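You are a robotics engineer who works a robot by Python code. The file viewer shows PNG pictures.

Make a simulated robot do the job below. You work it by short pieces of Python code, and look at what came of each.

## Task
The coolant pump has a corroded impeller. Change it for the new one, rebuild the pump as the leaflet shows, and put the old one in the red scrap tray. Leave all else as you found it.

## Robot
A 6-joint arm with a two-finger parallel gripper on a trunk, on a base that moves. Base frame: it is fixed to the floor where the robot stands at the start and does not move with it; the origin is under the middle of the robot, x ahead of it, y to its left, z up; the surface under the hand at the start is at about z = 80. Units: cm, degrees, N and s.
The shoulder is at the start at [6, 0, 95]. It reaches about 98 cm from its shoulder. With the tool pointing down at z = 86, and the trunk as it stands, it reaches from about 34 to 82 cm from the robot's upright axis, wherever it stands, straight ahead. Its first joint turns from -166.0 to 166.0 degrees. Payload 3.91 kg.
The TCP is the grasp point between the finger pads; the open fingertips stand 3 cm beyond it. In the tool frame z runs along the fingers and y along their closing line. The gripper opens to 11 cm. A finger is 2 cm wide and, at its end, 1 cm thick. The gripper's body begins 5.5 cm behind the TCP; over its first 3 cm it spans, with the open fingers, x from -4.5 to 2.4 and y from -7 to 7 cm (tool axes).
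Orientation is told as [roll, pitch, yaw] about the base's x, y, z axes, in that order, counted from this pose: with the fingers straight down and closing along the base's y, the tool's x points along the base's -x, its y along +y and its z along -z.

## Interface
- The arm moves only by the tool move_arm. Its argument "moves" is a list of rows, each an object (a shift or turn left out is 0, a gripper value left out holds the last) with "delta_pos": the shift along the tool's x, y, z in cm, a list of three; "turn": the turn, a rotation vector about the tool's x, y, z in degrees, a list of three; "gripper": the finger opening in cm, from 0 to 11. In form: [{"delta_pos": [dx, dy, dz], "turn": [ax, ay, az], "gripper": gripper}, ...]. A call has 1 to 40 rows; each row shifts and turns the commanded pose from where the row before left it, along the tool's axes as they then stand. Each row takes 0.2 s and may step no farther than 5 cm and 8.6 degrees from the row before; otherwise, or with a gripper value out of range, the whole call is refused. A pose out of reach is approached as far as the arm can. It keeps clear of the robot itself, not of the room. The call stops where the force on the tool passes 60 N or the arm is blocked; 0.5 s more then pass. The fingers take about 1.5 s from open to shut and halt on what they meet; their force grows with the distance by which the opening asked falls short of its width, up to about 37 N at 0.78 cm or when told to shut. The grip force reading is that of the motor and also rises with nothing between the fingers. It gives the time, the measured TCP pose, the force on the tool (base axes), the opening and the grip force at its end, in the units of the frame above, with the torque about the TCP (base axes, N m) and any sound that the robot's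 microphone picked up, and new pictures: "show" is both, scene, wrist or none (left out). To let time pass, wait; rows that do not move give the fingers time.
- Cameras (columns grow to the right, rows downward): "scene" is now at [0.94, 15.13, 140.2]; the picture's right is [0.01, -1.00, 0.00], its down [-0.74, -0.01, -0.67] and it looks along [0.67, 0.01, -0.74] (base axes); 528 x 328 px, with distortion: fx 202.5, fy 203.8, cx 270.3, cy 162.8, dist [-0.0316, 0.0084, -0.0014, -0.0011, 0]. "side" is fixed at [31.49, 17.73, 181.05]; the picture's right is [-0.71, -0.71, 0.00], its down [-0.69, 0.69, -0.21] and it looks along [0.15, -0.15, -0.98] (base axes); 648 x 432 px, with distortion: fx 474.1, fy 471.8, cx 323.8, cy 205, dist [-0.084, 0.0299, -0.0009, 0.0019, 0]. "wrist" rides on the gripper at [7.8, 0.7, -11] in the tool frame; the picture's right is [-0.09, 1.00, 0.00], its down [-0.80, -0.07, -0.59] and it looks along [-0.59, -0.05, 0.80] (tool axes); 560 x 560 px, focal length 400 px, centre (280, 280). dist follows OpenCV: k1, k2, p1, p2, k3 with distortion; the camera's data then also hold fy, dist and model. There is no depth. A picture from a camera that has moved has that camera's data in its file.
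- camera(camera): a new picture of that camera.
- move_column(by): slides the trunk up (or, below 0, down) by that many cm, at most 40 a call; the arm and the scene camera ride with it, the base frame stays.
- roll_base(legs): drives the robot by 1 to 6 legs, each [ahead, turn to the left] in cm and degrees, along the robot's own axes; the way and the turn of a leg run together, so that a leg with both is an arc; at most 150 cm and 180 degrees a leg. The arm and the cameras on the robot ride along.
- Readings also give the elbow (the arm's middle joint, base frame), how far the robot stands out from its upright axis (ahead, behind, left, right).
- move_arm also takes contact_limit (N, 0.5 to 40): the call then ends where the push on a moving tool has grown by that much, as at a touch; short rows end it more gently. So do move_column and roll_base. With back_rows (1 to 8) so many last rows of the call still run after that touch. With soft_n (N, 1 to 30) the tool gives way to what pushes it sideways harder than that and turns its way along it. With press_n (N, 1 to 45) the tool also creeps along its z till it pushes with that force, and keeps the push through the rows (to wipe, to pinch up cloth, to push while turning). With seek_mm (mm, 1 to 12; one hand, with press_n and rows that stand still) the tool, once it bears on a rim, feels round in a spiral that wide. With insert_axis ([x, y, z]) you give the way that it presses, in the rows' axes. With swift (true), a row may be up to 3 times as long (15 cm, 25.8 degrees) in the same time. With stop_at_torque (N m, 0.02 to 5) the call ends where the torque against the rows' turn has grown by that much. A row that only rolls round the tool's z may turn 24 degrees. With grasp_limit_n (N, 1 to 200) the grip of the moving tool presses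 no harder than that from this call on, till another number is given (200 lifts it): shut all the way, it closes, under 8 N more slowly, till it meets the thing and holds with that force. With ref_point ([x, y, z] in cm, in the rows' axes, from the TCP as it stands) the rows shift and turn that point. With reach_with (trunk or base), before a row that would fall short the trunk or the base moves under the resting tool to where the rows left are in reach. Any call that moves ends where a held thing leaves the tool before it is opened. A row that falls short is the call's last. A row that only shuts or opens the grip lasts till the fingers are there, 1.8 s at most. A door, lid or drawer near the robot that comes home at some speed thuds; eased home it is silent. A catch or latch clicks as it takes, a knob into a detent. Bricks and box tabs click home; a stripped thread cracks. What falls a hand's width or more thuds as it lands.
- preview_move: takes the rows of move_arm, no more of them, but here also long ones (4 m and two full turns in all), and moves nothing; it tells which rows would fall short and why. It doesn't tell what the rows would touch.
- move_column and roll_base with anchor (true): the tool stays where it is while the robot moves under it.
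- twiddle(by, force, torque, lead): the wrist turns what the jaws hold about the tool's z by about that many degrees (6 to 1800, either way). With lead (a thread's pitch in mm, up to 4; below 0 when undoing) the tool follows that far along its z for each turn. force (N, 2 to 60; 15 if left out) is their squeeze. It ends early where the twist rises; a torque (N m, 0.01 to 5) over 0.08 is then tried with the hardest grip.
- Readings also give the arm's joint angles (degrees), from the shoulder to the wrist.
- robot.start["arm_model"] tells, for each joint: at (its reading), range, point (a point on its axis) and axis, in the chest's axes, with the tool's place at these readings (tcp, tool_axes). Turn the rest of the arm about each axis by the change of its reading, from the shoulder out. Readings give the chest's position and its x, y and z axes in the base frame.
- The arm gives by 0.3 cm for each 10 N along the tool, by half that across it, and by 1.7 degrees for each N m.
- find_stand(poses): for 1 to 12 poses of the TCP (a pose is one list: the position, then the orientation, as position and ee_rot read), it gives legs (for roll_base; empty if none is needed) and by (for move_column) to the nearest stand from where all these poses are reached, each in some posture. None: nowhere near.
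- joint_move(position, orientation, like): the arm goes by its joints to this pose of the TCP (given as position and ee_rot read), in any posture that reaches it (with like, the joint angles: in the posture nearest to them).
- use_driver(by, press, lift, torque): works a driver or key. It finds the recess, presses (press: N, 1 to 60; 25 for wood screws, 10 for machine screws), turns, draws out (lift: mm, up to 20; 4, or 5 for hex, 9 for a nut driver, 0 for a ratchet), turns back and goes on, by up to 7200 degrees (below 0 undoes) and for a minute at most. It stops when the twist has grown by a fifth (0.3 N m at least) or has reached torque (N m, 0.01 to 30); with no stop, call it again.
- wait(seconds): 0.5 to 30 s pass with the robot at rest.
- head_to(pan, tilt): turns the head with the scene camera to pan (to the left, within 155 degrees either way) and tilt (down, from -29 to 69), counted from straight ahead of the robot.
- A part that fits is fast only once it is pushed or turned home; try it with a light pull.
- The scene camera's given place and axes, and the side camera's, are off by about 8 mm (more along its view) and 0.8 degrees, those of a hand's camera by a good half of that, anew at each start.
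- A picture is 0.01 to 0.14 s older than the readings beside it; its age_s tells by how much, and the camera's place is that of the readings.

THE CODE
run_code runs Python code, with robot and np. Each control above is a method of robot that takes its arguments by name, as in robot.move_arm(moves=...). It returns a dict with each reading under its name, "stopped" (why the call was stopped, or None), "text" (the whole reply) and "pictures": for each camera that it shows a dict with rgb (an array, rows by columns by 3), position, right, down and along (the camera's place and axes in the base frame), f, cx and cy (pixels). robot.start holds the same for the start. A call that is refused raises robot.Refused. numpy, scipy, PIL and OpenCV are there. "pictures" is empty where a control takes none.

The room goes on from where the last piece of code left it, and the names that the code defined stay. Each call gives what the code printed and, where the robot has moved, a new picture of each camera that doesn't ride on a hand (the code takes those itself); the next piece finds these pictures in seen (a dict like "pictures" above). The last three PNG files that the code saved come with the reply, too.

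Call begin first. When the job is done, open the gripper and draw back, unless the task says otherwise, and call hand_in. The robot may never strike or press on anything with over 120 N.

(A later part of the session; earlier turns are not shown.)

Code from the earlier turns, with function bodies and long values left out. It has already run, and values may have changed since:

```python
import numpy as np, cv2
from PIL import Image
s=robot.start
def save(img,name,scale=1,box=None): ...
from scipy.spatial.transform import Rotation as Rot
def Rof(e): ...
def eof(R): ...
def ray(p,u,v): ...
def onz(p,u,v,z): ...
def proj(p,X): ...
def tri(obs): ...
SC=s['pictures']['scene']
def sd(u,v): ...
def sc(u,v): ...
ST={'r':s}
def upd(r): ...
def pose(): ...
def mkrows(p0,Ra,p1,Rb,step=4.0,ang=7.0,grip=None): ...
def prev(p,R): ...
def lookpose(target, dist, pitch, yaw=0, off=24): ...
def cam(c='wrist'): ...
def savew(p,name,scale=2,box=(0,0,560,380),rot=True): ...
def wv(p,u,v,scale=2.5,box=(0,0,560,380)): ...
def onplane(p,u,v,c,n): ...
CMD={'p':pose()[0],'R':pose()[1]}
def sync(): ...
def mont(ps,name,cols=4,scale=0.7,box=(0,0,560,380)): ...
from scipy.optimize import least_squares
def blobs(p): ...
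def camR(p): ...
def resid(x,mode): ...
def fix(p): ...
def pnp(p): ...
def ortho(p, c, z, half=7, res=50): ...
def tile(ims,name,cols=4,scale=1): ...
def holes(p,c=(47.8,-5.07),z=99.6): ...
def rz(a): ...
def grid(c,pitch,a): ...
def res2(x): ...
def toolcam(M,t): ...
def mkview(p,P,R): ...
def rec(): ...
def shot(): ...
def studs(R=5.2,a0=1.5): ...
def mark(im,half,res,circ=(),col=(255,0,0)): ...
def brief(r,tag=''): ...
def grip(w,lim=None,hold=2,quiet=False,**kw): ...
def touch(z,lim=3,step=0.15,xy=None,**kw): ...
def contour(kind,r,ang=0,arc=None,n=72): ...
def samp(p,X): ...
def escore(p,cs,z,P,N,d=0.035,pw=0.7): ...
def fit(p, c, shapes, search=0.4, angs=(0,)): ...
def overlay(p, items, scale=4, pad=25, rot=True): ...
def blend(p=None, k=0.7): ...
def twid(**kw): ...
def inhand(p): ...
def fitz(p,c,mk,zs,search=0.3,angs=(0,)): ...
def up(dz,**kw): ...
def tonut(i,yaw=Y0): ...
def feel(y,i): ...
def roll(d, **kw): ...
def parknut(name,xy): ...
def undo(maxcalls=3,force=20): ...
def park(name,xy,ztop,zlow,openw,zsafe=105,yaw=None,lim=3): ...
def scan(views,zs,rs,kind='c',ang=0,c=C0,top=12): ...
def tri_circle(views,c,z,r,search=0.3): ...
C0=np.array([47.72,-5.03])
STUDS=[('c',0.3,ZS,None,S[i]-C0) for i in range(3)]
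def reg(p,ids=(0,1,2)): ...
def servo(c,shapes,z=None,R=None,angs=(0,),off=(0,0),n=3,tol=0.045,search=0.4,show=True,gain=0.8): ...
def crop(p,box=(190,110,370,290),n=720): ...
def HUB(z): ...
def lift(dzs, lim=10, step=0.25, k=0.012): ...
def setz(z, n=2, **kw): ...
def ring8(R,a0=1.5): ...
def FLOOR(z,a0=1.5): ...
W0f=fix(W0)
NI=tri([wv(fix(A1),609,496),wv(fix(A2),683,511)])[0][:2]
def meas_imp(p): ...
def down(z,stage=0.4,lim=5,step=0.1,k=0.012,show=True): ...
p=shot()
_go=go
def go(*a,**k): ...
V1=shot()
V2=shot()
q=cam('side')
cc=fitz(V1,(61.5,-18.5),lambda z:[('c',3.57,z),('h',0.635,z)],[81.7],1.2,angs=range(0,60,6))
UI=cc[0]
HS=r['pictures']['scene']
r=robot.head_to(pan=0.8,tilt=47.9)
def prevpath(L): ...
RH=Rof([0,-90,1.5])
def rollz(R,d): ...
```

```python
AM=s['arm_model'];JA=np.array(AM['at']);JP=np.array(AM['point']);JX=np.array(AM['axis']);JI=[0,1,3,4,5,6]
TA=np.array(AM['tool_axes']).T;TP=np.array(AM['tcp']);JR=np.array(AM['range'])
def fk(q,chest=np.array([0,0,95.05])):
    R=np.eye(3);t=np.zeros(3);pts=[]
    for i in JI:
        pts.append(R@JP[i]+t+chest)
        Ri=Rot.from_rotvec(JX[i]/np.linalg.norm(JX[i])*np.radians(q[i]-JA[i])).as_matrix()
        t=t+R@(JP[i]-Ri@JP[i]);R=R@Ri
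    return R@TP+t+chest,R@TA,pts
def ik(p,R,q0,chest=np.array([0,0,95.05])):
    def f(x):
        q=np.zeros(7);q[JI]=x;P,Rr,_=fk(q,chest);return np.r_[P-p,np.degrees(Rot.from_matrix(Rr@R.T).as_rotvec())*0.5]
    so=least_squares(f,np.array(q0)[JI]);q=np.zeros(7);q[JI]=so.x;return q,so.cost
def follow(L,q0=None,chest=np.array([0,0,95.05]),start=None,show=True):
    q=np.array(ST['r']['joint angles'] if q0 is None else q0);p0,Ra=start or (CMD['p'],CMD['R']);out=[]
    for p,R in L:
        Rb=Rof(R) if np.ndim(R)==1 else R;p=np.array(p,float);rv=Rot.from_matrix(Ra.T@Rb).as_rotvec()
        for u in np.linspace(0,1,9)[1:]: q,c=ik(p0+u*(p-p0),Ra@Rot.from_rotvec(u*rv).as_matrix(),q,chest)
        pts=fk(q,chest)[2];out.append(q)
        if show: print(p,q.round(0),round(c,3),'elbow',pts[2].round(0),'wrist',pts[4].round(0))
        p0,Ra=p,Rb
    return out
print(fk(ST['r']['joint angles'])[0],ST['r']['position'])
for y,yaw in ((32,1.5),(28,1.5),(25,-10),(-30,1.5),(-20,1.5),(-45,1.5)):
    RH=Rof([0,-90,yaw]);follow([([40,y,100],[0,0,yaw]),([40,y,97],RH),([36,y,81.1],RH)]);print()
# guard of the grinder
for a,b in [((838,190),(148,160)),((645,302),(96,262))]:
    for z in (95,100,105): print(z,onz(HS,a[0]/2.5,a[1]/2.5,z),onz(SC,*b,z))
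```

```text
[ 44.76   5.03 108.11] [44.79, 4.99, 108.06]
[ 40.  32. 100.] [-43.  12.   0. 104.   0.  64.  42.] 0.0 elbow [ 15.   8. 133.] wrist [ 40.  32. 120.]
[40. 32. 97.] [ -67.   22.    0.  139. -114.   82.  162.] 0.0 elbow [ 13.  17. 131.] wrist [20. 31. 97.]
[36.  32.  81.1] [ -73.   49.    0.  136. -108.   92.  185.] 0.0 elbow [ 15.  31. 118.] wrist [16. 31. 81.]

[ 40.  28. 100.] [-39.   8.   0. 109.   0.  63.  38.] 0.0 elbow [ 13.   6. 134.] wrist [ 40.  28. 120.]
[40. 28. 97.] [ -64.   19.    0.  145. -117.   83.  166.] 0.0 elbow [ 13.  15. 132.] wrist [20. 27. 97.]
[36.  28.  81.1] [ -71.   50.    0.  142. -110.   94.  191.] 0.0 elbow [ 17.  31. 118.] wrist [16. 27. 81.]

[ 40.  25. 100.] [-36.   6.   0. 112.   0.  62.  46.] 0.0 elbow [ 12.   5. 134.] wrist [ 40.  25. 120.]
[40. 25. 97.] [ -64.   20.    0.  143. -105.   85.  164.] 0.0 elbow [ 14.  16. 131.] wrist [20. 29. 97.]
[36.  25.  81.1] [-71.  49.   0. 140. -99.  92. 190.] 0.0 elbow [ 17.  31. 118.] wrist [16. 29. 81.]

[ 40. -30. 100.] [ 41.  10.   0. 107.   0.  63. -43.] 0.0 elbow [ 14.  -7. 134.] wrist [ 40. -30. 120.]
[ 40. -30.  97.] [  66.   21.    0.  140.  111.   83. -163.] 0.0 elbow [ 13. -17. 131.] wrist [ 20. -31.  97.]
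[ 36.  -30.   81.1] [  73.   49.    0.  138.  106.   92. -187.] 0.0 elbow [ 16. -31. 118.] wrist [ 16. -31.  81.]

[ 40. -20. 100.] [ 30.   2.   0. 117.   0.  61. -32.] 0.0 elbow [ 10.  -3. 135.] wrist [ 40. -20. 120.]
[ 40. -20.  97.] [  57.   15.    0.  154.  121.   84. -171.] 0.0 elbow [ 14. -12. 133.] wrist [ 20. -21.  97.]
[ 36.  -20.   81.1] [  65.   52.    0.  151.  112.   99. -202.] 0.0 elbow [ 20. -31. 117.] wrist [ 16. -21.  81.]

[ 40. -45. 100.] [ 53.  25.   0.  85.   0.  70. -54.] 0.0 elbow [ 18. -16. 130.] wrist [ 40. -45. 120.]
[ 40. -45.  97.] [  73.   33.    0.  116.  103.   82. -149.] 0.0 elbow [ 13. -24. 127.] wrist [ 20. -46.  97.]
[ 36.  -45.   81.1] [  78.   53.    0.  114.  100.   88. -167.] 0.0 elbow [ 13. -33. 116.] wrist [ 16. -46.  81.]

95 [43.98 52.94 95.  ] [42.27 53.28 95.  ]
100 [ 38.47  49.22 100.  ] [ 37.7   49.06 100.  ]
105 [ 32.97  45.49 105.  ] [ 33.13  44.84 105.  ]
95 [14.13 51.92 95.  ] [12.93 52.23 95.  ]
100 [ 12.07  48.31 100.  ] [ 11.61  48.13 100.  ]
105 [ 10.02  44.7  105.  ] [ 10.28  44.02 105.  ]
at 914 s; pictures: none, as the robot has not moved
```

```python
for cz in (85,80,75,70):
  for y,yaw in ((29,1.5),):
    ch=np.array([0,0,cz]);RH=Rof([0,-90,yaw]);print('chest',cz)
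    q0,_=ik(np.array([40,y,100.]),Rof([0,0,yaw]),[-40,0,0,100,0,70,40],ch)
    follow([([40,y,100],[0,0,yaw]),([42,y,96],RH),([30,y,88],RH),([30,y,81.1],RH),([36,y,81.1],RH),([36,y,95],RH),([44,y,95],RH),([44,y,95],rollz(RH,-90)),([44,y,95],rollz(RH,-180)),([36,y,81],rollz(RH,-180)),([29,y,81],rollz(RH,-180))],q0,ch,(np.array([40,y,100.]),Rof([0,0,yaw])))
for a in [(32,678),(900,657)]: print(onz(*sc(*a),79.9))
print([onz(W0f,u/1.5,v/1.5,79.9) for u,v in [(0,48),(355,0)]])
```

```text
chest 85
[ 40.  29. 100.] [-40.   6.   0.  96.   0.  78.  39.] 0.0 elbow [ 12.   5. 124.] wrist [ 40.  29. 120.]
[42. 29. 96.] [ -61.    7.    0.  139. -115.   73.  149.] 0.0 elbow [ 10.   7. 124.] wrist [22. 28. 96.]
[30. 29. 88.] [-83.  16.   0. 148. -98.  88. 164.] 0.0 elbow [  8.  15. 122.] wrist [10. 28. 88.]
[30.  29.  81.1] [-83.  30.   0. 148. -99.  90. 177.] 0.0 elbow [  9.  23. 118.] wrist [10. 28. 81.]
[36.  29.  81.1] [ -72.   30.    0.  145. -110.   88.  176.] 0.0 elbow [ 13.  22. 118.] wrist [16. 28. 81.]
[36. 29. 95.] [ -72.    5.    0.  143. -107.   80.  150.] 0.0 elbow [  8.   7. 125.] wrist [16. 28. 95.]
[44. 29. 95.] [ -58.    9.    0.  138. -119.   73.  151.] 0.0 elbow [ 11.   9. 124.] wrist [24. 28. 95.]
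[44. 29. 95.] [ -58.    9.    0.  138. -119.   73.   61.] 0.0 elbow [ 11.   9. 124.] wrist [24. 28. 95.]
[44. 29. 95.] [ -58.    9.    0.  138. -119.   73.  -29.] 0.0 elbow [ 11.   9. 124.] wrist [24. 28. 95.]
[36. 29. 81.] [ -72.   30.    0.  145. -110.   89.   -4.] 0.0 elbow [ 13.  22. 118.] wrist [16. 28. 81.]
[29. 29. 81.] [-85.  30.   0. 148. -97.  90.  -2.] 0.0 elbow [  8.  23. 118.] wrist [ 9. 28. 81.]
chest 80
[ 40.  29. 100.] [-40.   5.   0.  89.   0.  86.  39.] 0.0 elbow [ 12.   5. 119.] wrist [ 40.  29. 120.]
[42. 29. 96.] [ -61.    0.    0.  136. -113.   70.  140.] 0.0 elbow [  8.   4. 120.] wrist [22. 28. 96.]
[30. 29. 88.] [-83.   7.   0. 146. -98.  86. 153.] 0.0 elbow [  7.   8. 119.] wrist [10. 28. 88.]
[30.  29.  81.1] [-83.  20.   0. 148. -98.  88. 168.] 0.0 elbow [  8.  17. 116.] wrist [10. 28. 81.]
[36.  29.  81.1] [ -72.   21.    0.  146. -109.   85.  167.] 0.0 elbow [ 12.  17. 116.] wrist [16. 28. 81.]
[36. 29. 95.] [ -72.   -2.    0.  140. -105.   77.  140.] 0.0 elbow [  7.   2. 120.] wrist [16. 28. 95.]
[44. 29. 95.] [ -58.    3.    0.  135. -116.   68.  143.] 0.0 elbow [  9.   5. 120.] wrist [24. 28. 95.]
[44. 29. 95.] [ -58.    3.    0.  135. -116.   68.   53.] 0.0 elbow [  9.   5. 120.] wrist [24. 28. 95.]
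[44. 29. 95.] [ -58.    3.    0.  135. -116.   68.  -37.] 0.0 elbow [  9.   5. 120.] wrist [24. 28. 95.]
[36. 29. 81.] [ -72.   21.    0.  146. -109.   85.  -13.] 0.0 elbow [ 12.  17. 116.] wrist [16. 28. 81.]
[29. 29. 81.] [-85.  20.   0. 148. -96.  89. -12.] 0.0 elbow [  8.  17. 116.] wrist [ 9. 28. 81.]
chest 75
[ 40.  29. 100.] [-40.   6.   0.  80.   0.  94.  39.] 0.0 elbow [ 12.   5. 114.] wrist [ 40.  29. 120.]
[42. 29. 96.] [ -61.   -5.    0.  132. -109.   66.  131.] 0.0 elbow [  6.   0. 115.] wrist [22. 28. 96.]
[30. 29. 88.] [-83.  -1.   0. 143. -97.  85. 143.] 0.0 elbow [  6.   3. 115.] wrist [10. 28. 88.]
[30.  29.  81.1] [-83.  10.   0. 147. -98.  87. 157.] 0.0 elbow [  7.  11. 114.] wrist [10. 28. 81.]
[36.  29.  81.1] [ -72.   12.    0.  145. -108.   82.  158.] 0.0 elbow [ 10.  11. 113.] wrist [16. 28. 81.]
[36. 29. 95.] [ -72.   -7.    0.  136. -103.   75.  130.] 0.0 elbow [  6.  -1. 115.] wrist [16. 28. 95.]
[44. 29. 95.] [ -58.   -2.    0.  131. -112.   65.  134.] 0.0 elbow [  7.   2. 115.] wrist [24. 28. 95.]
[44. 29. 95.] [ -58.   -2.    0.  131. -112.   65.   44.] 0.0 elbow [  7.   2. 115.] wrist [24. 28. 95.]
[44. 29. 95.] [ -58.   -2.    0.  131. -112.   65.  -46.] 0.0 elbow [  7.   2. 115.] wrist [24. 28. 95.]
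[36. 29. 81.] [ -72.   12.    0.  145. -108.   82.  -22.] 0.0 elbow [ 10.  11. 113.] wrist [16. 28. 81.]
[29. 29. 81.] [-85.  10.   0. 147. -96.  87. -22.] 0.0 elbow [  7.  11. 114.] wrist [ 9. 28. 81.]
chest 70
[ 40.  29. 100.] [-40.   8.   0.  70.   0. 102.  39.] 0.0 elbow [ 13.   6. 109.] wrist [ 40.  29. 120.]
[42. 29. 96.] [ -61.   -8.    0.  126. -105.   64.  122.] 0.0 elbow [  5.  -2. 110.] wrist [22. 28. 96.]
[30. 29. 88.] [-83.  -7.   0. 140. -96.  84. 133.] 0.0 elbow [  6.  -1. 110.] wrist [10. 28. 88.]
[30.  29.  81.1] [-83.   2.   0. 145. -97.  85. 147.] 0.0 elbow [  7.   5. 110.] wrist [10. 28. 81.]
[36.  29.  81.1] [ -72.    4.    0.  143. -107.   79.  148.] 0.0 elbow [  8.   6. 110.] wrist [16. 28. 81.]
[36. 29. 95.] [ -72.  -11.    0.  131. -100.   73.  121.] 0.0 elbow [  5.  -4. 110.] wrist [16. 28. 95.]
[44. 29. 95.] [ -58.   -6.    0.  126. -108.   62.  125.] 0.0 elbow [  6.  -0. 110.] wrist [24. 28. 95.]
[44. 29. 95.] [ -58.   -6.    0.  126. -108.   62.   35.] 0.0 elbow [  6.  -0. 110.] wrist [24. 28. 95.]
[44. 29. 95.] [ -58.   -6.    0.  126. -108.   62.  -55.] 0.0 elbow [  6.  -0. 110.] wrist [24. 28. 95.]
[36. 29. 81.] [ -72.    4.    0.  143. -107.   79.  -32.] 0.0 elbow [  8.   6. 110.] wrist [16. 28. 81.]
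[29. 29. 81.] [-85.   2.   0. 145. -95.  86. -33.] 0.0 elbow [  6.   5. 110.] wrist [ 9. 28. 81.]
[30.46 42.08 79.9 ]
[ 33.15 -29.02  79.9 ]
[array([31.86, -5.67, 79.9 ]), array([31.46, 14.84, 79.9 ])]
at 914 s; pictures: none, as the robot has not moved
```

```python
go([55,-12,106],quiet=True);go([*UI,102],[0,0,-3],quiet=True,grip=8.6);go([*UI,88],step=2,hold=2,quiet=True);blend()
go([*UI,87],[0,0,-3],hold=2,quiet=True)
DISC=lambda z:[('c',3.58,z,(90,270)),('c',3.58,z),('h',0.635,z)]
cc,a,p=servo(UI,DISC(81.7),None,[0,0,-3],angs=range(0,60,5))
savew(p,'w1.png',2)
go([*UI,84.5],step=0.5,contact_limit=4,quiet=True);setz(83.4,step=0.25,contact_limit=3)
grip(0,200,hold=4);g0=shot()
up(0.8,step=0.2,hold=3);g1=shot()
for k in range(3):
    go(CMD['p']+[-1.5,0,0],quiet=True);go(CMD['p']+[1.5,0,0],quiet=True)
r=upd(robot.wait(seconds=8));brief(r);g2=shot()
for q in (g0,g1,g2): print(fit(inhand(q),(0,0),DISC(-1.7),0.4,range(0,60,5)))
tile([crop(q,(150,110,410,350),480) for q in (g0,g1,g2)],'m.png',3)
```

```text
servo 0 fit [ 62.24 -18.66] 47.0 23.6 d [0.06 0.05] dz -0.02 [-0.13  0.01 -3.03]
 servo 1 fit [ 62.41 -18.6 ] 45.0 21.4 d [0.05 0.06] dz 0.08 [-0.08 -0.02 -3.02]
 servo 2 fit [ 62.32 -18.64] 45.0 21.8 d [-0.1  -0.06] dz -0.01 [-0.12 -0.04 -3.  ]
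setz t 923.4 p [62.16, -18.8, 83.39] e [-0.1, -0.1, -3.0] F [0.06, -0.15, -0.03] T [0.01, 0.01, 0.0] op 8.63 g 0.1 stop None
grip t 925.0 p [62.15, -18.78, 83.35] e [-0.1, -0.1, -3.0] F [0.17, -0.16, 0.15] T [0.0, -0.03, -0.01] op 7.04 g 36.6 stop None
 t 926.5 p [62.48, -18.54, 84.08] e [-0.1, 0.0, -3.0] F [0.28, 0.17, -0.96] T [-0.01, -0.02, 0.03] op 7.04 g 36.5 stop None
 t 938.2 p [62.23, -18.62, 84.01] e [-0.1, -0.1, -3.0] F [-0.07, -0.1, -1.13] T [-0.02, -0.02, 0.0] op 7.04 g 36.8 stop None
(array([-0.11, -0.03]), np.float64(50.0), np.float32(18.481276))
(array([-0.02, -0.  ]), np.float64(51.0), np.float32(17.953972))
(array([-0.02, -0.  ]), np.float64(49.0), np.float32(18.179308))
at 938 s; pictures: scene, side, o.png, w1.png, m.png
```

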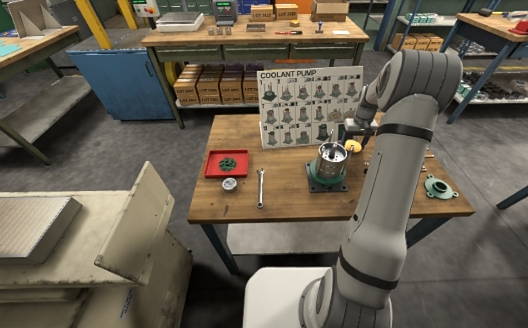

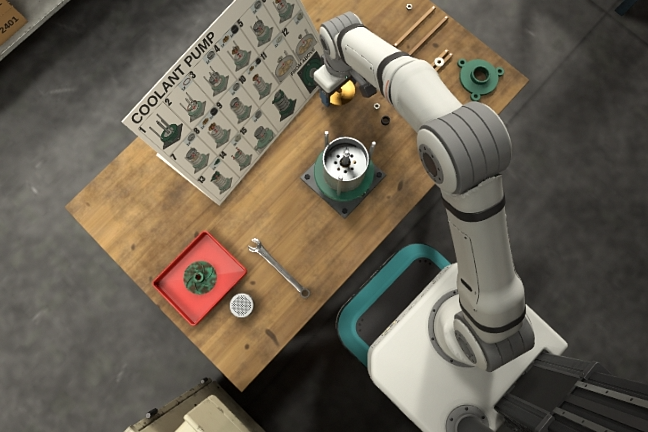

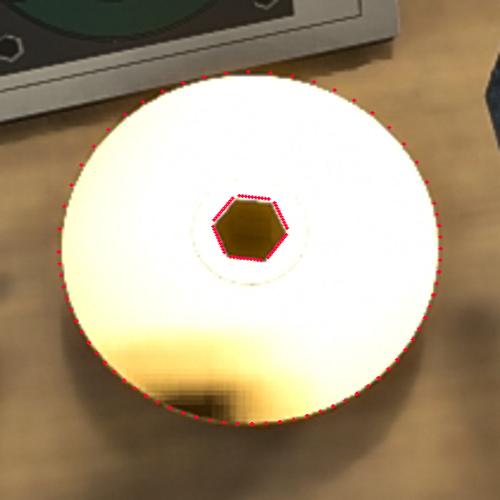

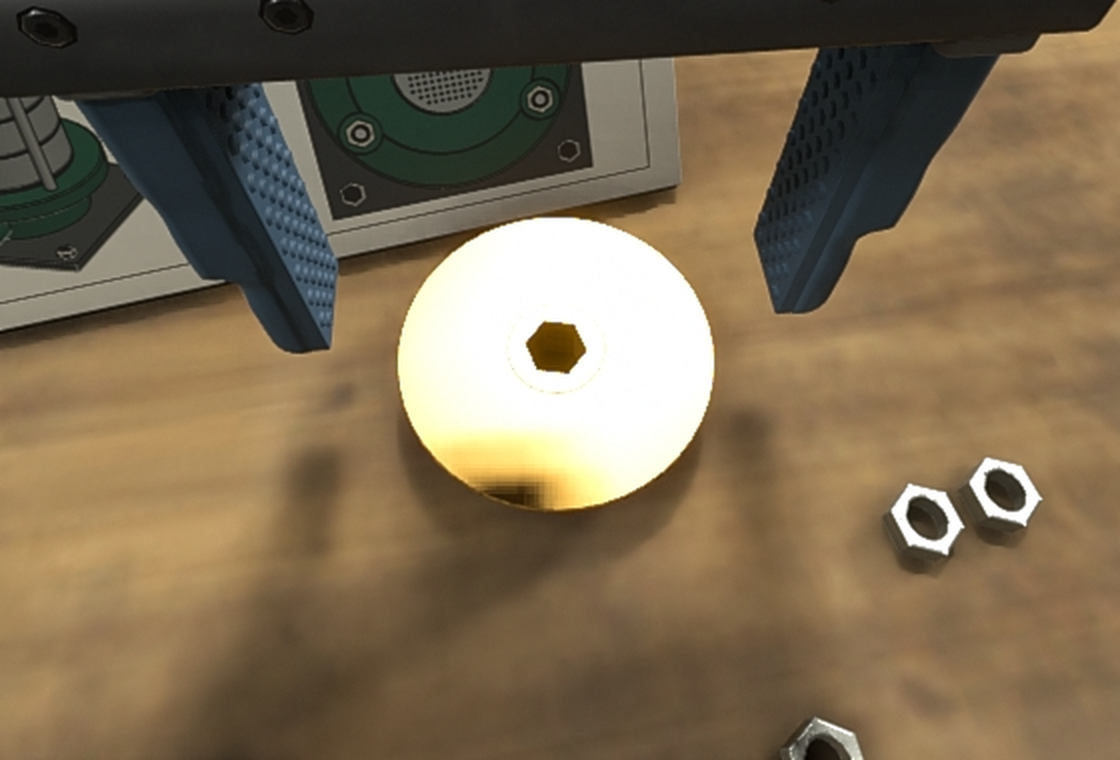

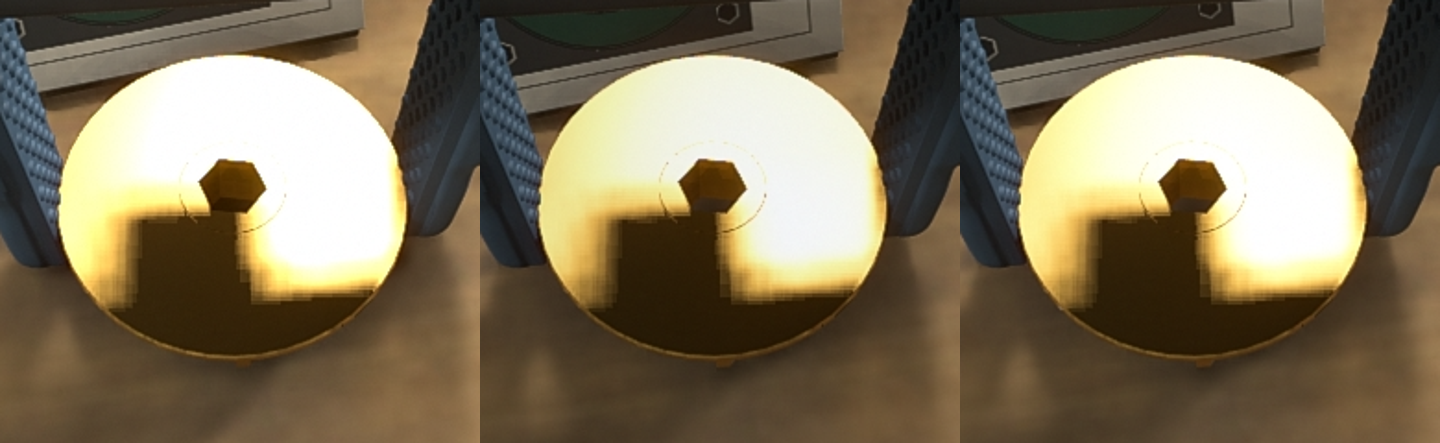

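```python
go([61,-18,101],step=1.5,quiet=True);go([60,10,101],[0,0,1.5],step=1.5,quiet=True);go([50,16,90],step=1.5,quiet=True);go([36,30,88],step=1.5,hold=2);p=shot();blend(p)
savew(p,'w.png',2)
save(ortho(p,(36,30),79.9,9,40),'o.png')
print(fit(inhand(p),(0,0),DISC(-1.7),0.4,range(0,60,5)))
```

```text
t 951.1 p [36.22, 29.98, 87.91] e [0.1, 0.1, 1.4] F [-0.82, 0.15, -1.11] T [-0.01, -0.01, -0.01] op 7.04 g 36.2 stop None
(array([-0.11,  0.01]), np.float64(48.0), np.float32(17.846678))
at 951 s; pictures: scene, side, w.png, o.png
```

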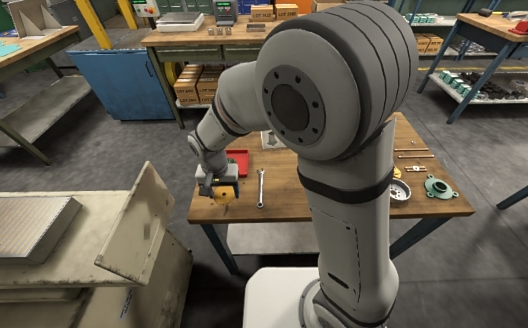

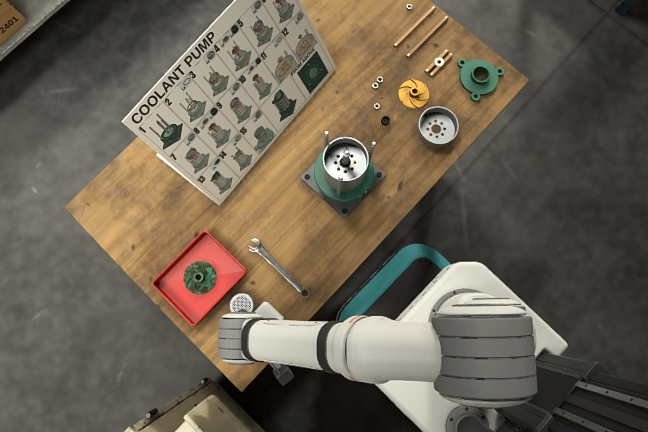

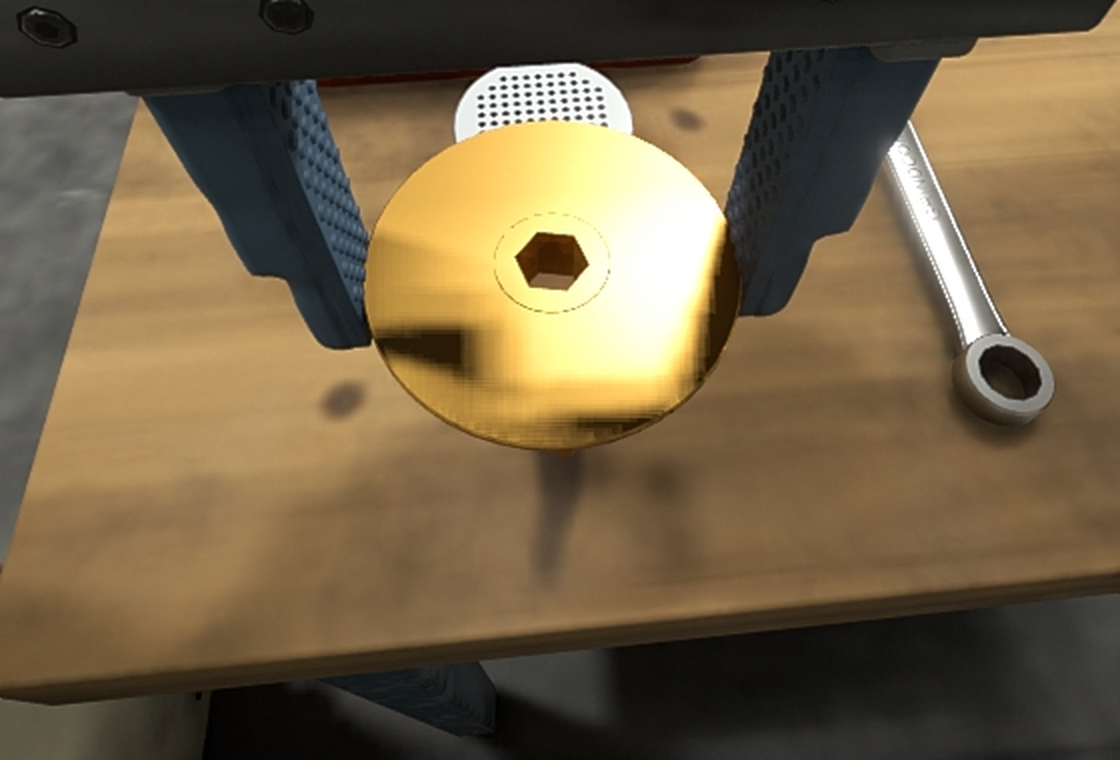

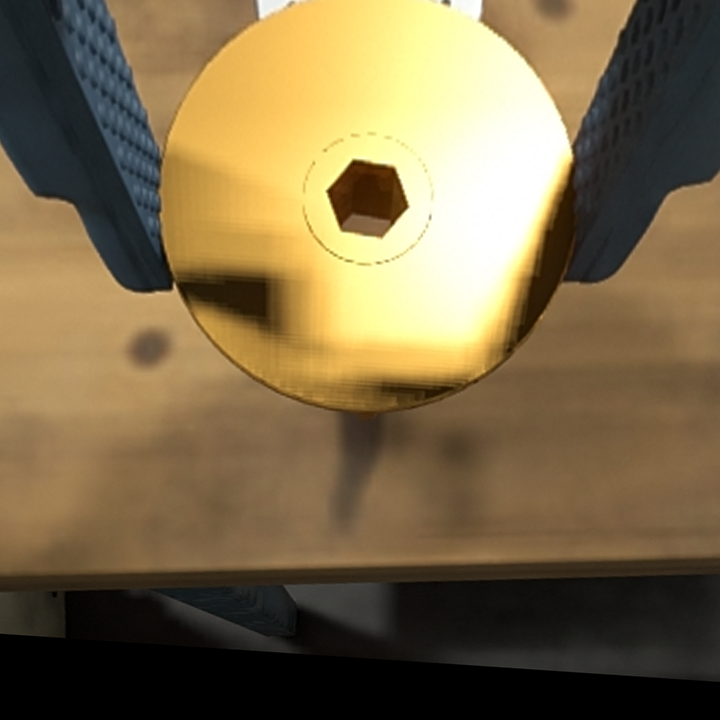

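```python
FI=np.array([35.3,30.])
go([*FI,84.4],step=1,hold=2,quiet=True);blend()
r=touch(82.9,lim=2.5,step=0.1);assert r['stopped']
grip(8.6,quiet=True);up(4,step=1,hold=2,quiet=True);p=shot()
cc=fit(p,FI,DISC(81.7),0.5,range(0,60,5));print(cc);FI=cc[0];savew(p,'w.png',1.5)
go([42,30,102],hold=1,quiet=True)
r=upd(robot.move_column(by=-21,anchor=True));brief(r);print(r['chest position'],r['joint angles']);sync()
RH=Rof([0,-90,1.5]);RH2=rollz(RH,-179.9)
prevpath([([42,30,100],[0,0,1.5]),([42,30,96],RH),([34,30,88],RH),([34,30,81.1],RH),([34,30,95],RH),([44,30,95],RH),([44,30,95],rollz(RH,-90)),([44,30,95],RH2),([34,30,95],RH2),([34,30,81],RH2),([34,30,90],RH2)])
```

```text
t 955.7 p [35.37, 30.1, 83.41] e [0.0, 0.1, 1.4] F [-0.1, 0.1, -1.1] T [-0.02, -0.01, 0.01] op 7.04 g 37.3 stop stopped in row 14: the force on the tool changed by as much as was asked; the commanded pose now lies on the row's line, as far along as the tool got
   >> stopped in row 14: the force on the tool changed by as much as was asked; the commanded pose now lies on the row's line, as far along as the tool got
(array([35.37, 30.17]), np.float64(50.0), np.float32(25.753187))
 t 963.0 p [42.13, 30.11, 102.16] e [0.0, 0.1, 1.4] F [-0.3, 0.8, -0.9] T [0.0, 0.0, -0.03] op 8.63 g 0.1 stop None
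[-0.0, 0.02, 74.17] [-39.8, 10.7, 0.0, 69.5, 0.1, 99.9, 38.4]
17 every row is in reach
at 963 s; pictures: scene, side, w.png
```

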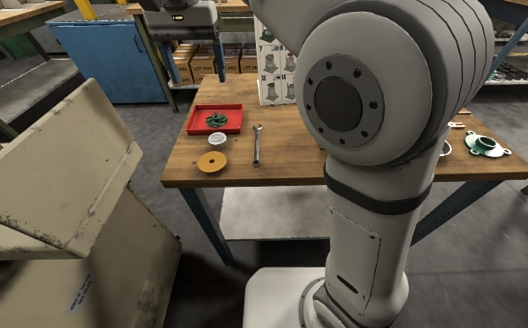

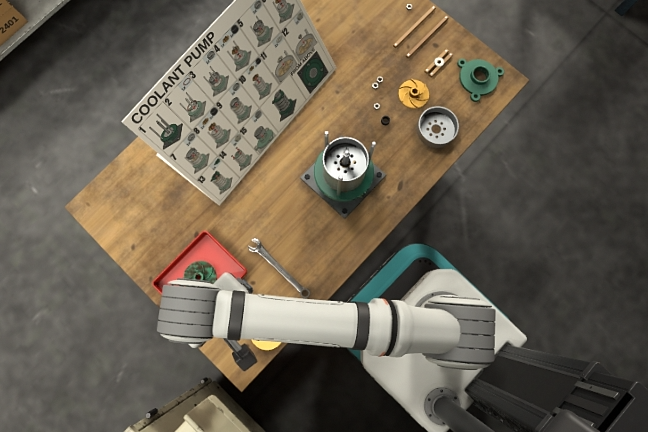

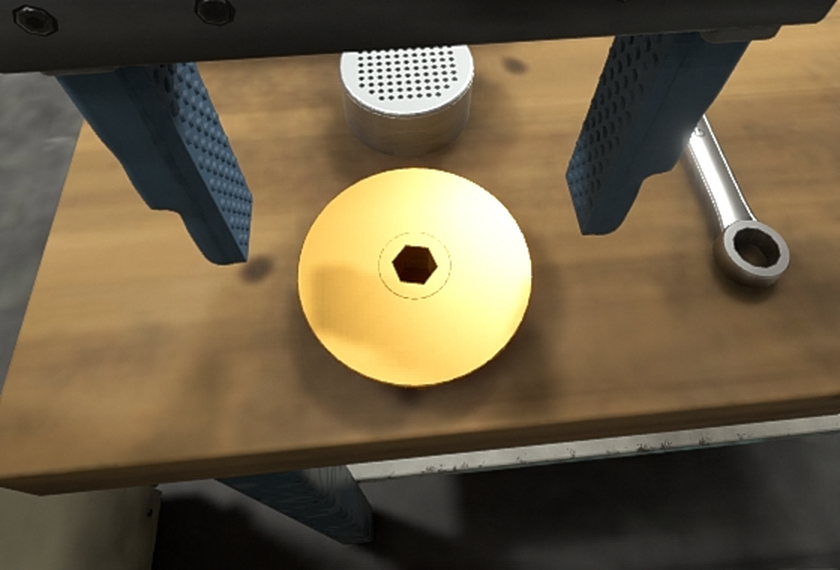

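```python
go([42,30,100],[0,0,1.5],quiet=True,grip=9.4);go([43,30,97],RH,ang=5,quiet=True,contact_limit=15)
go(None,rollz(RH,-90),quiet=True);go(None,RH2,quiet=True)
go([FI[0]-1.2,FI[1],95],RH2,step=2,quiet=True);r=go([FI[0]-1.2,FI[1],88],RH2,step=1.5,hold=3);print(r['joint angles'],r['chest position'])
p=shot();print(p['P'],Rot.from_matrix(p['Rt']@RH2.T).as_rotvec()*57.3);blend(p);savew(p,'w.png',2,rot=False)
```

```text
t 976.9 p [34.04, 30.16, 88.14] e [19.9, 89.8, -158.6] F [0.0, -0.24, -0.05] T [-0.02, 0.01, 0.0] op 9.44 g 0.1 stop None
[-75.6, 0.2, 0.0, 140.0, -102.3, 79.8, -38.7] [-0.0, 0.02, 74.18]
[34.12 30.21 88.09] [-0.09  0.08  0.06]
at 977 s; pictures: scene, side, w.png
```

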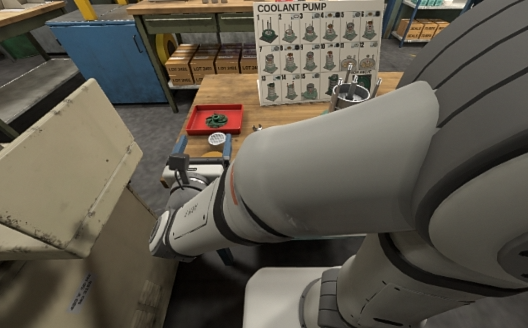

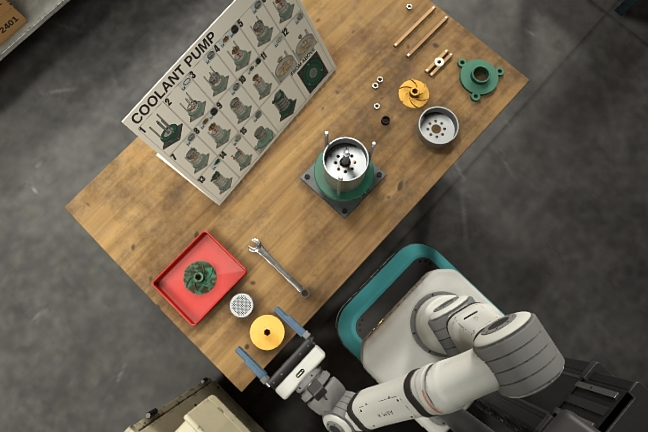

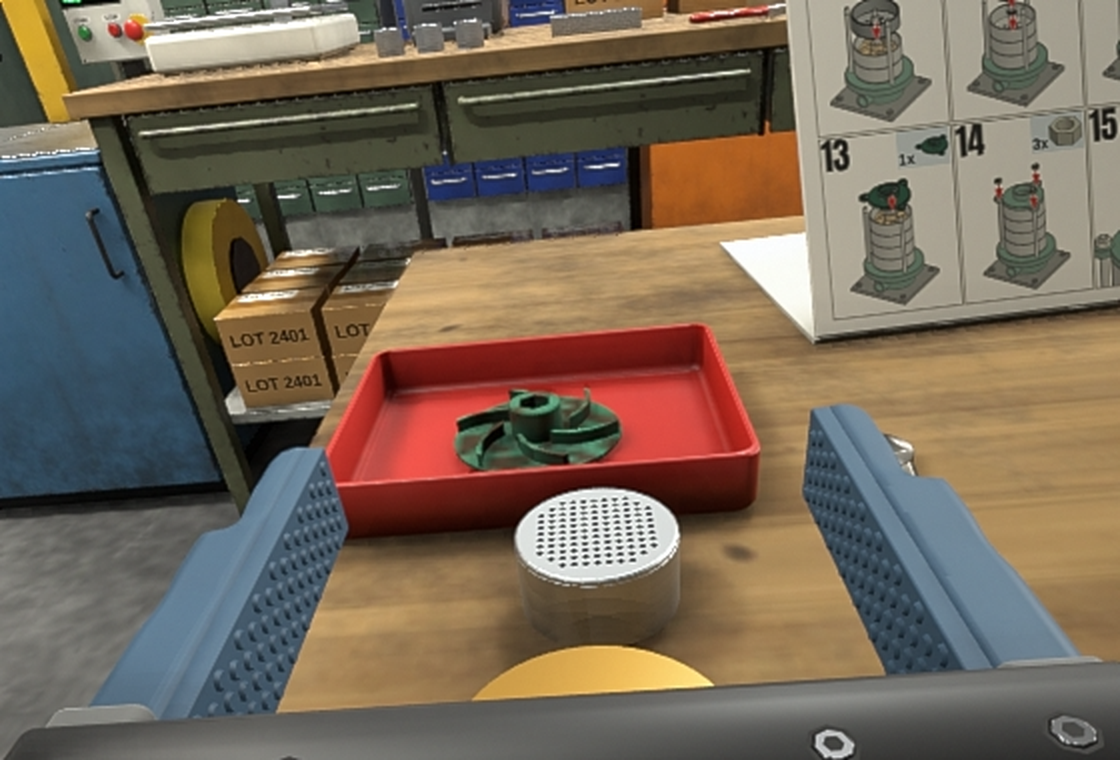

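```python
go([FI[0]-1.2,FI[1],82.5],RH2,step=0.5,contact_limit=4,hold=2);p=shot();blend(p)
cc=fit(p,FI,DISC(81.7),0.5,range(0,60,5));print(cc,p['P'])
d=cc[0]-(p['P']+p['Rt']@[0,0,1.2])[:2];print(d)
go(CMD['p']+[*d,0],RH2,quiet=True)
r=setz(81.25,step=0.15,contact_limit=3);print(r['joint angles'])
savew(shot(),'w.png',2,rot=False)
```

```text
t 979.9 p [34.15, 30.1, 82.45] e [19.6, 89.9, -158.7] F [-0.19, 0.14, 0.15] T [0.0, -0.04, 0.01] op 9.44 g 0.0 stop None
(array([35.37, 30.06]), np.float64(50.0), np.float32(18.149334)) [34.23 30.11 82.49]
[-0.05 -0.08]
setz t 982.7 p [34.08, 30.02, 81.15] e [2.3, 89.9, -176.1] F [-0.29, 0.09, -0.14] T [0.02, -0.02, 0.01] op 9.44 g 0.0 stop None
[-75.5, 10.2, 0.0, 143.6, -104.4, 82.9, -25.3]
at 983 s; pictures: scene, side, w.png
```

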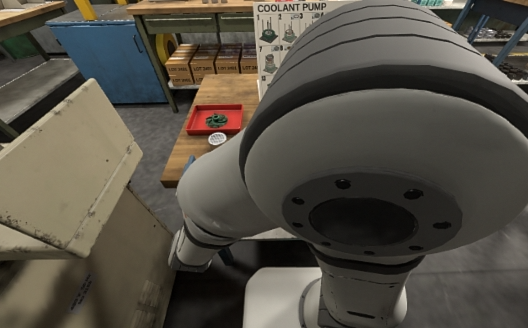

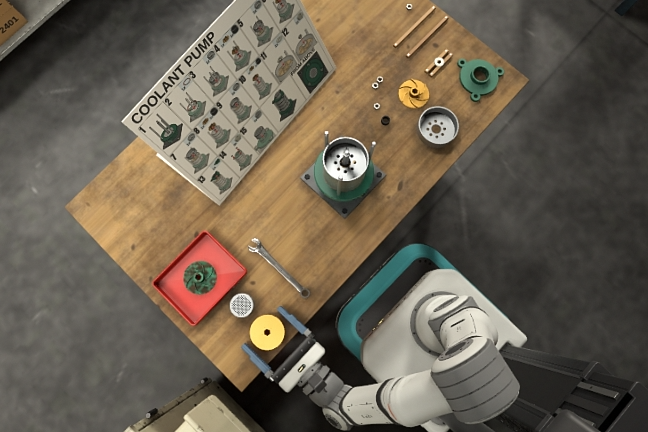

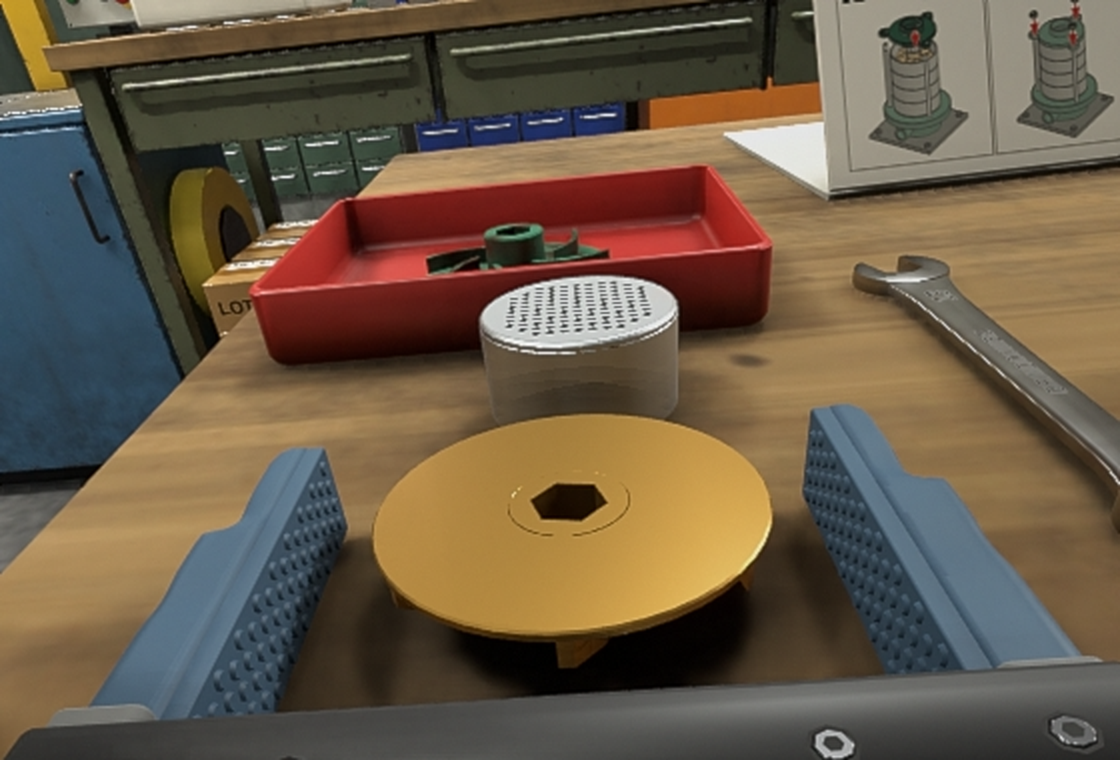

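```python
grip(0,200,hold=4);g0=shot()
up(0.8,step=0.2,hold=3);g1=shot()
go(None,rollz(RH2,6),hold=1,quiet=True);go(None,RH2,hold=1,quiet=True)
r=upd(robot.wait(seconds=8));brief(r);g2=shot()
tile([np.array(Image.fromarray(q['rgb']).crop((150,180,430,360)).resize((700,450),Image.BICUBIC)) for q in (g0,g1,g2)],'m.png',2)
```

```text
grip t 984.3 p [34.08, 30.03, 81.14] e [-11.0, 89.9, 170.6] F [0.21, 0.12, 0.53] T [0.05, 0.01, 0.01] op 7.02 g 36.7 stop None
 t 985.8 p [34.14, 30.11, 82.05] e [-1.6, 89.9, 179.8] F [-0.07, 0.14, -1.4] T [0.02, -0.02, -0.01] op 7.02 g 37.2 stop None
 t 995.1 p [34.13, 30.12, 82.01] e [-110.3, 89.8, 71.3] F [0.02, -0.05, -1.12] T [0.01, 0.01, 0.0] op 7.02 g 36.6 stop None
at 995 s; pictures: scene, side, m.png
```

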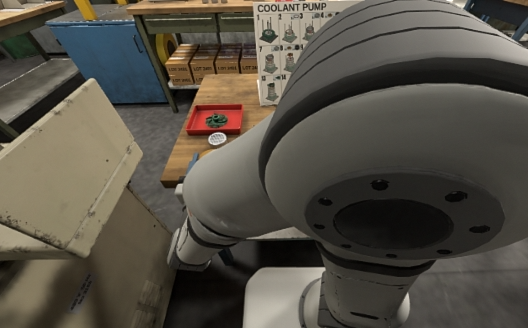

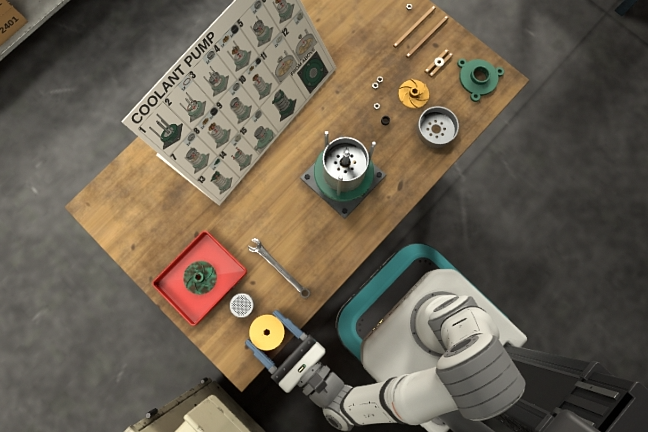

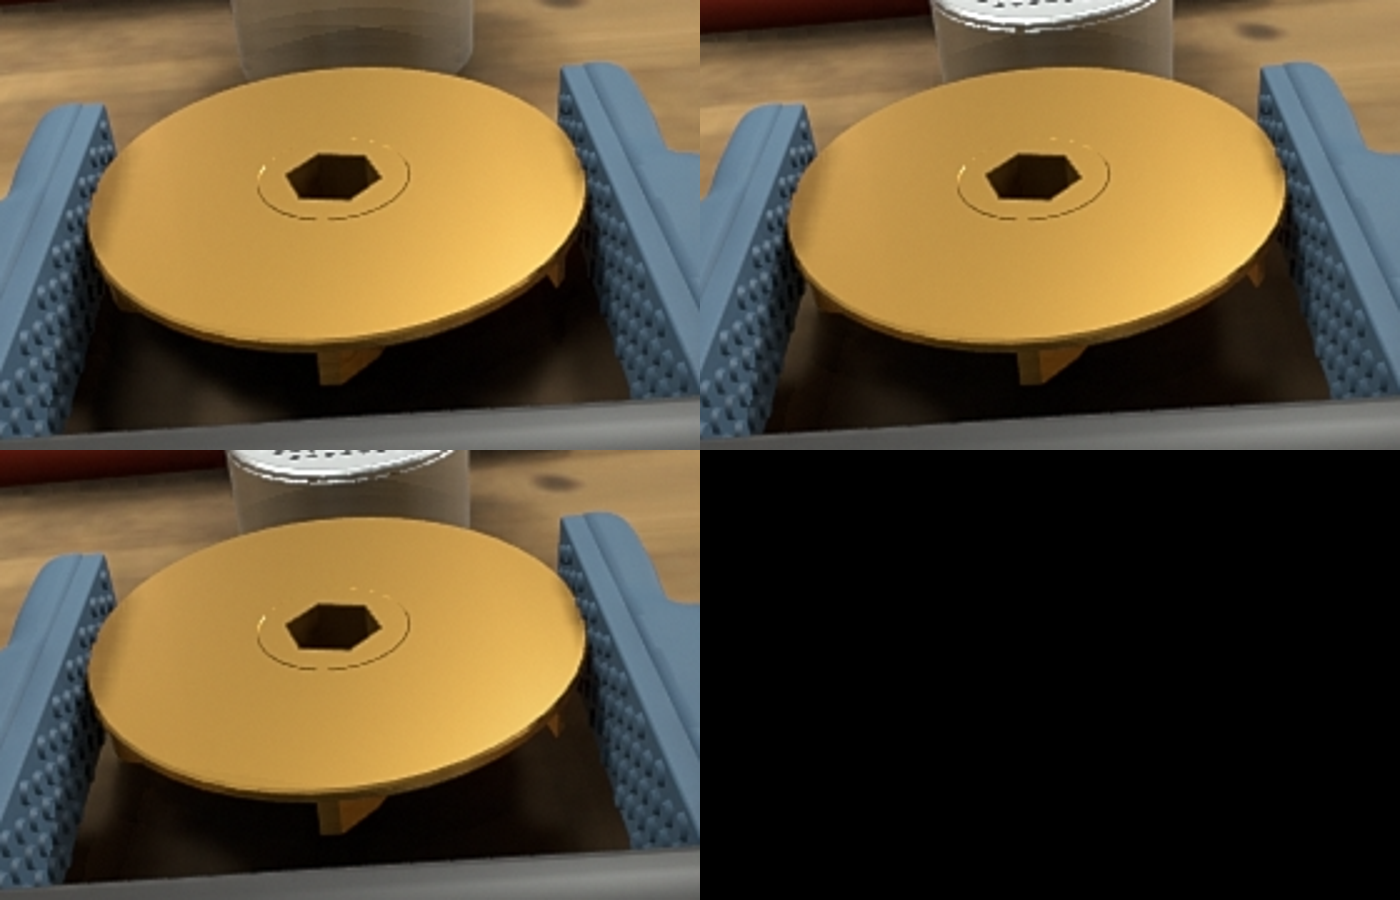

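```python
go([34.1,30,92.5],RH2,step=1.2,quiet=True);go([39,29,92.5],RH2,step=1.2,quiet=True)
go(None,rollz(RH,-90),ang=4,hold=1);go(None,RH,ang=4,hold=2);g3=shot()
go([34.1,30,92.5],RH,step=1.2,quiet=True);r=go([34.1,30,84],RH,step=0.8,contact_limit=5,hold=2);print(r['joint angles'])
g4=shot();print(Rot.from_matrix(g4['Rt']@RH.T).as_rotvec()*57.3)
tile([np.array(Image.fromarray(q['rgb']).crop((100,100,480,380)).resize((760,560),Image.BICUBIC)) for q in (g3,g4)],'m.png',2)
```

```text
t 1003.7 p [38.91, 29.03, 92.34] e [-90.4, -0.2, 91.2] F [-1.1, 0.0, -0.9] T [-0.01, 0.01, -0.02] op 7.02 g 36.5 stop None
 t 1008.8 p [38.77, 28.93, 92.38] e [167.5, -89.8, -166.1] F [-0.01, -0.05, -1.2] T [0.0, 0.0, -0.04] op 7.02 g 36.6 stop None
 t 1014.2 p [33.98, 30.05, 83.99] e [-172.7, -89.8, 174.1] F [-0.08, 0.06, -1.03] T [0.03, 0.02, -0.02] op 7.02 g 36.6 stop None
[-75.8, 5.9, 0.0, 142.4, -103.4, 82.0, 149.3]
[-0.03 -0.19 -0.13]
at 1014 s; pictures: scene, side, m.png
```

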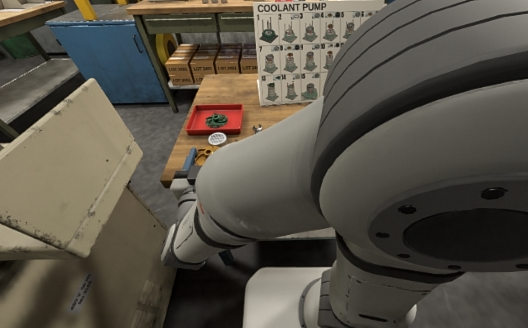

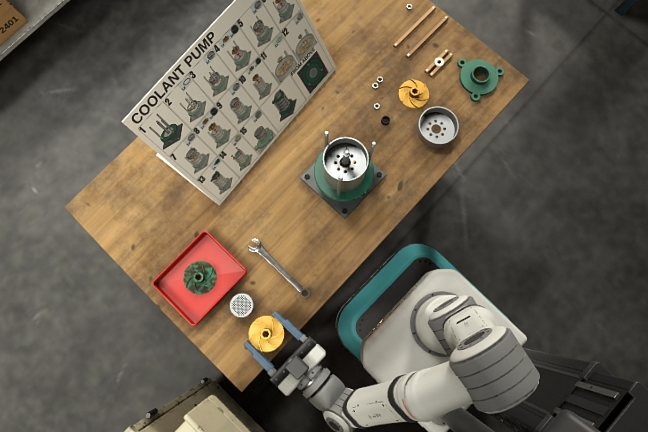

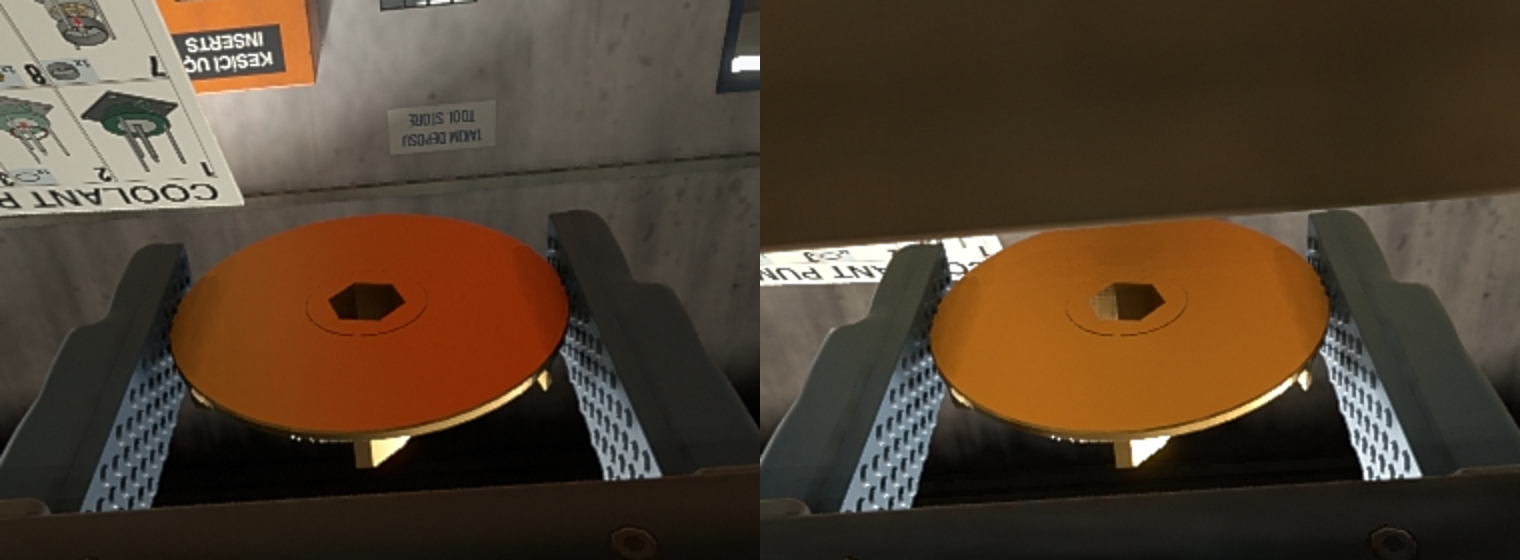

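```python
go([34.1,30,81.7],RH,step=0.4,contact_limit=4,quiet=True)
r=touch(80.5,lim=3,step=0.08);assert r['stopped']
up(0.08,quiet=True)
grip(7.45,hold=3);grip(9.4,hold=2)
up(5,step=0.6,contact_limit=4,hold=1);go([34.1,30,94],RH,step=1.5,quiet=True);go([43,30,97],RH,step=2,quiet=True)
go([42,30,100],[0,0,1.5],ang=5,quiet=True)
r=upd(robot.move_column(by=21,anchor=True));brief(r);print(r['chest position']);sync()
go([35.3,30,90],[0,0,1.5],step=2,hold=2,quiet=True,grip=4);p=shot();blend(p);savew(p,'w.png',2)
cc=fit(p,FI,HUB(81.7),1.0,range(0,60,4));print(cc)
```

```text
t 1018.4 p [34.03, 30.1, 81.16] e [-179.8, -89.9, -179.0] F [0.3, -0.3, 0.3] T [0.0, 0.1, -0.02] op 7.02 g 37.3 stop stopped in row 10: the force on the tool changed by as much as was asked; the commanded pose now lies on the row's line, as far along as the tool got
   >> stopped in row 10: the force on the tool changed by as much as was asked; the commanded pose now lies on the row's line, as far along as the tool got
grip t 1019.8 p [33.94, 29.95, 81.2] e [-162.2, -89.9, 163.6] F [0.1, -0.17, -0.62] T [0.0, -0.05, -0.04] op 7.45 g 0.0 stop None
grip t 1021.0 p [33.94, 29.96, 81.18] e [-161.3, -89.8, 162.7] F [0.05, 0.06, -0.26] T [-0.01, -0.01, 0.0] op 9.43 g 0.1 stop None
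 t 1023.4 p [33.84, 30.02, 86.29] e [-166.3, -89.9, 167.8] F [-0.3, 0.0, 0.5] T [0.0, 0.02, 0.01] op 9.43 g 0.0 stop None
 t 1034.3 p [41.86, 29.99, 100.04] e [0.0, 0.0, 1.6] F [-0.1, 0.4, 0.3] T [0.02, 0.03, 0.02] op 9.43 g 0.0 stop None
[-0.05, 0.01, 95.0]
(array([35.25, 30.05]), np.float64(12.0), np.float32(23.155201))
at 1036 s; pictures: scene, side, w.png
```

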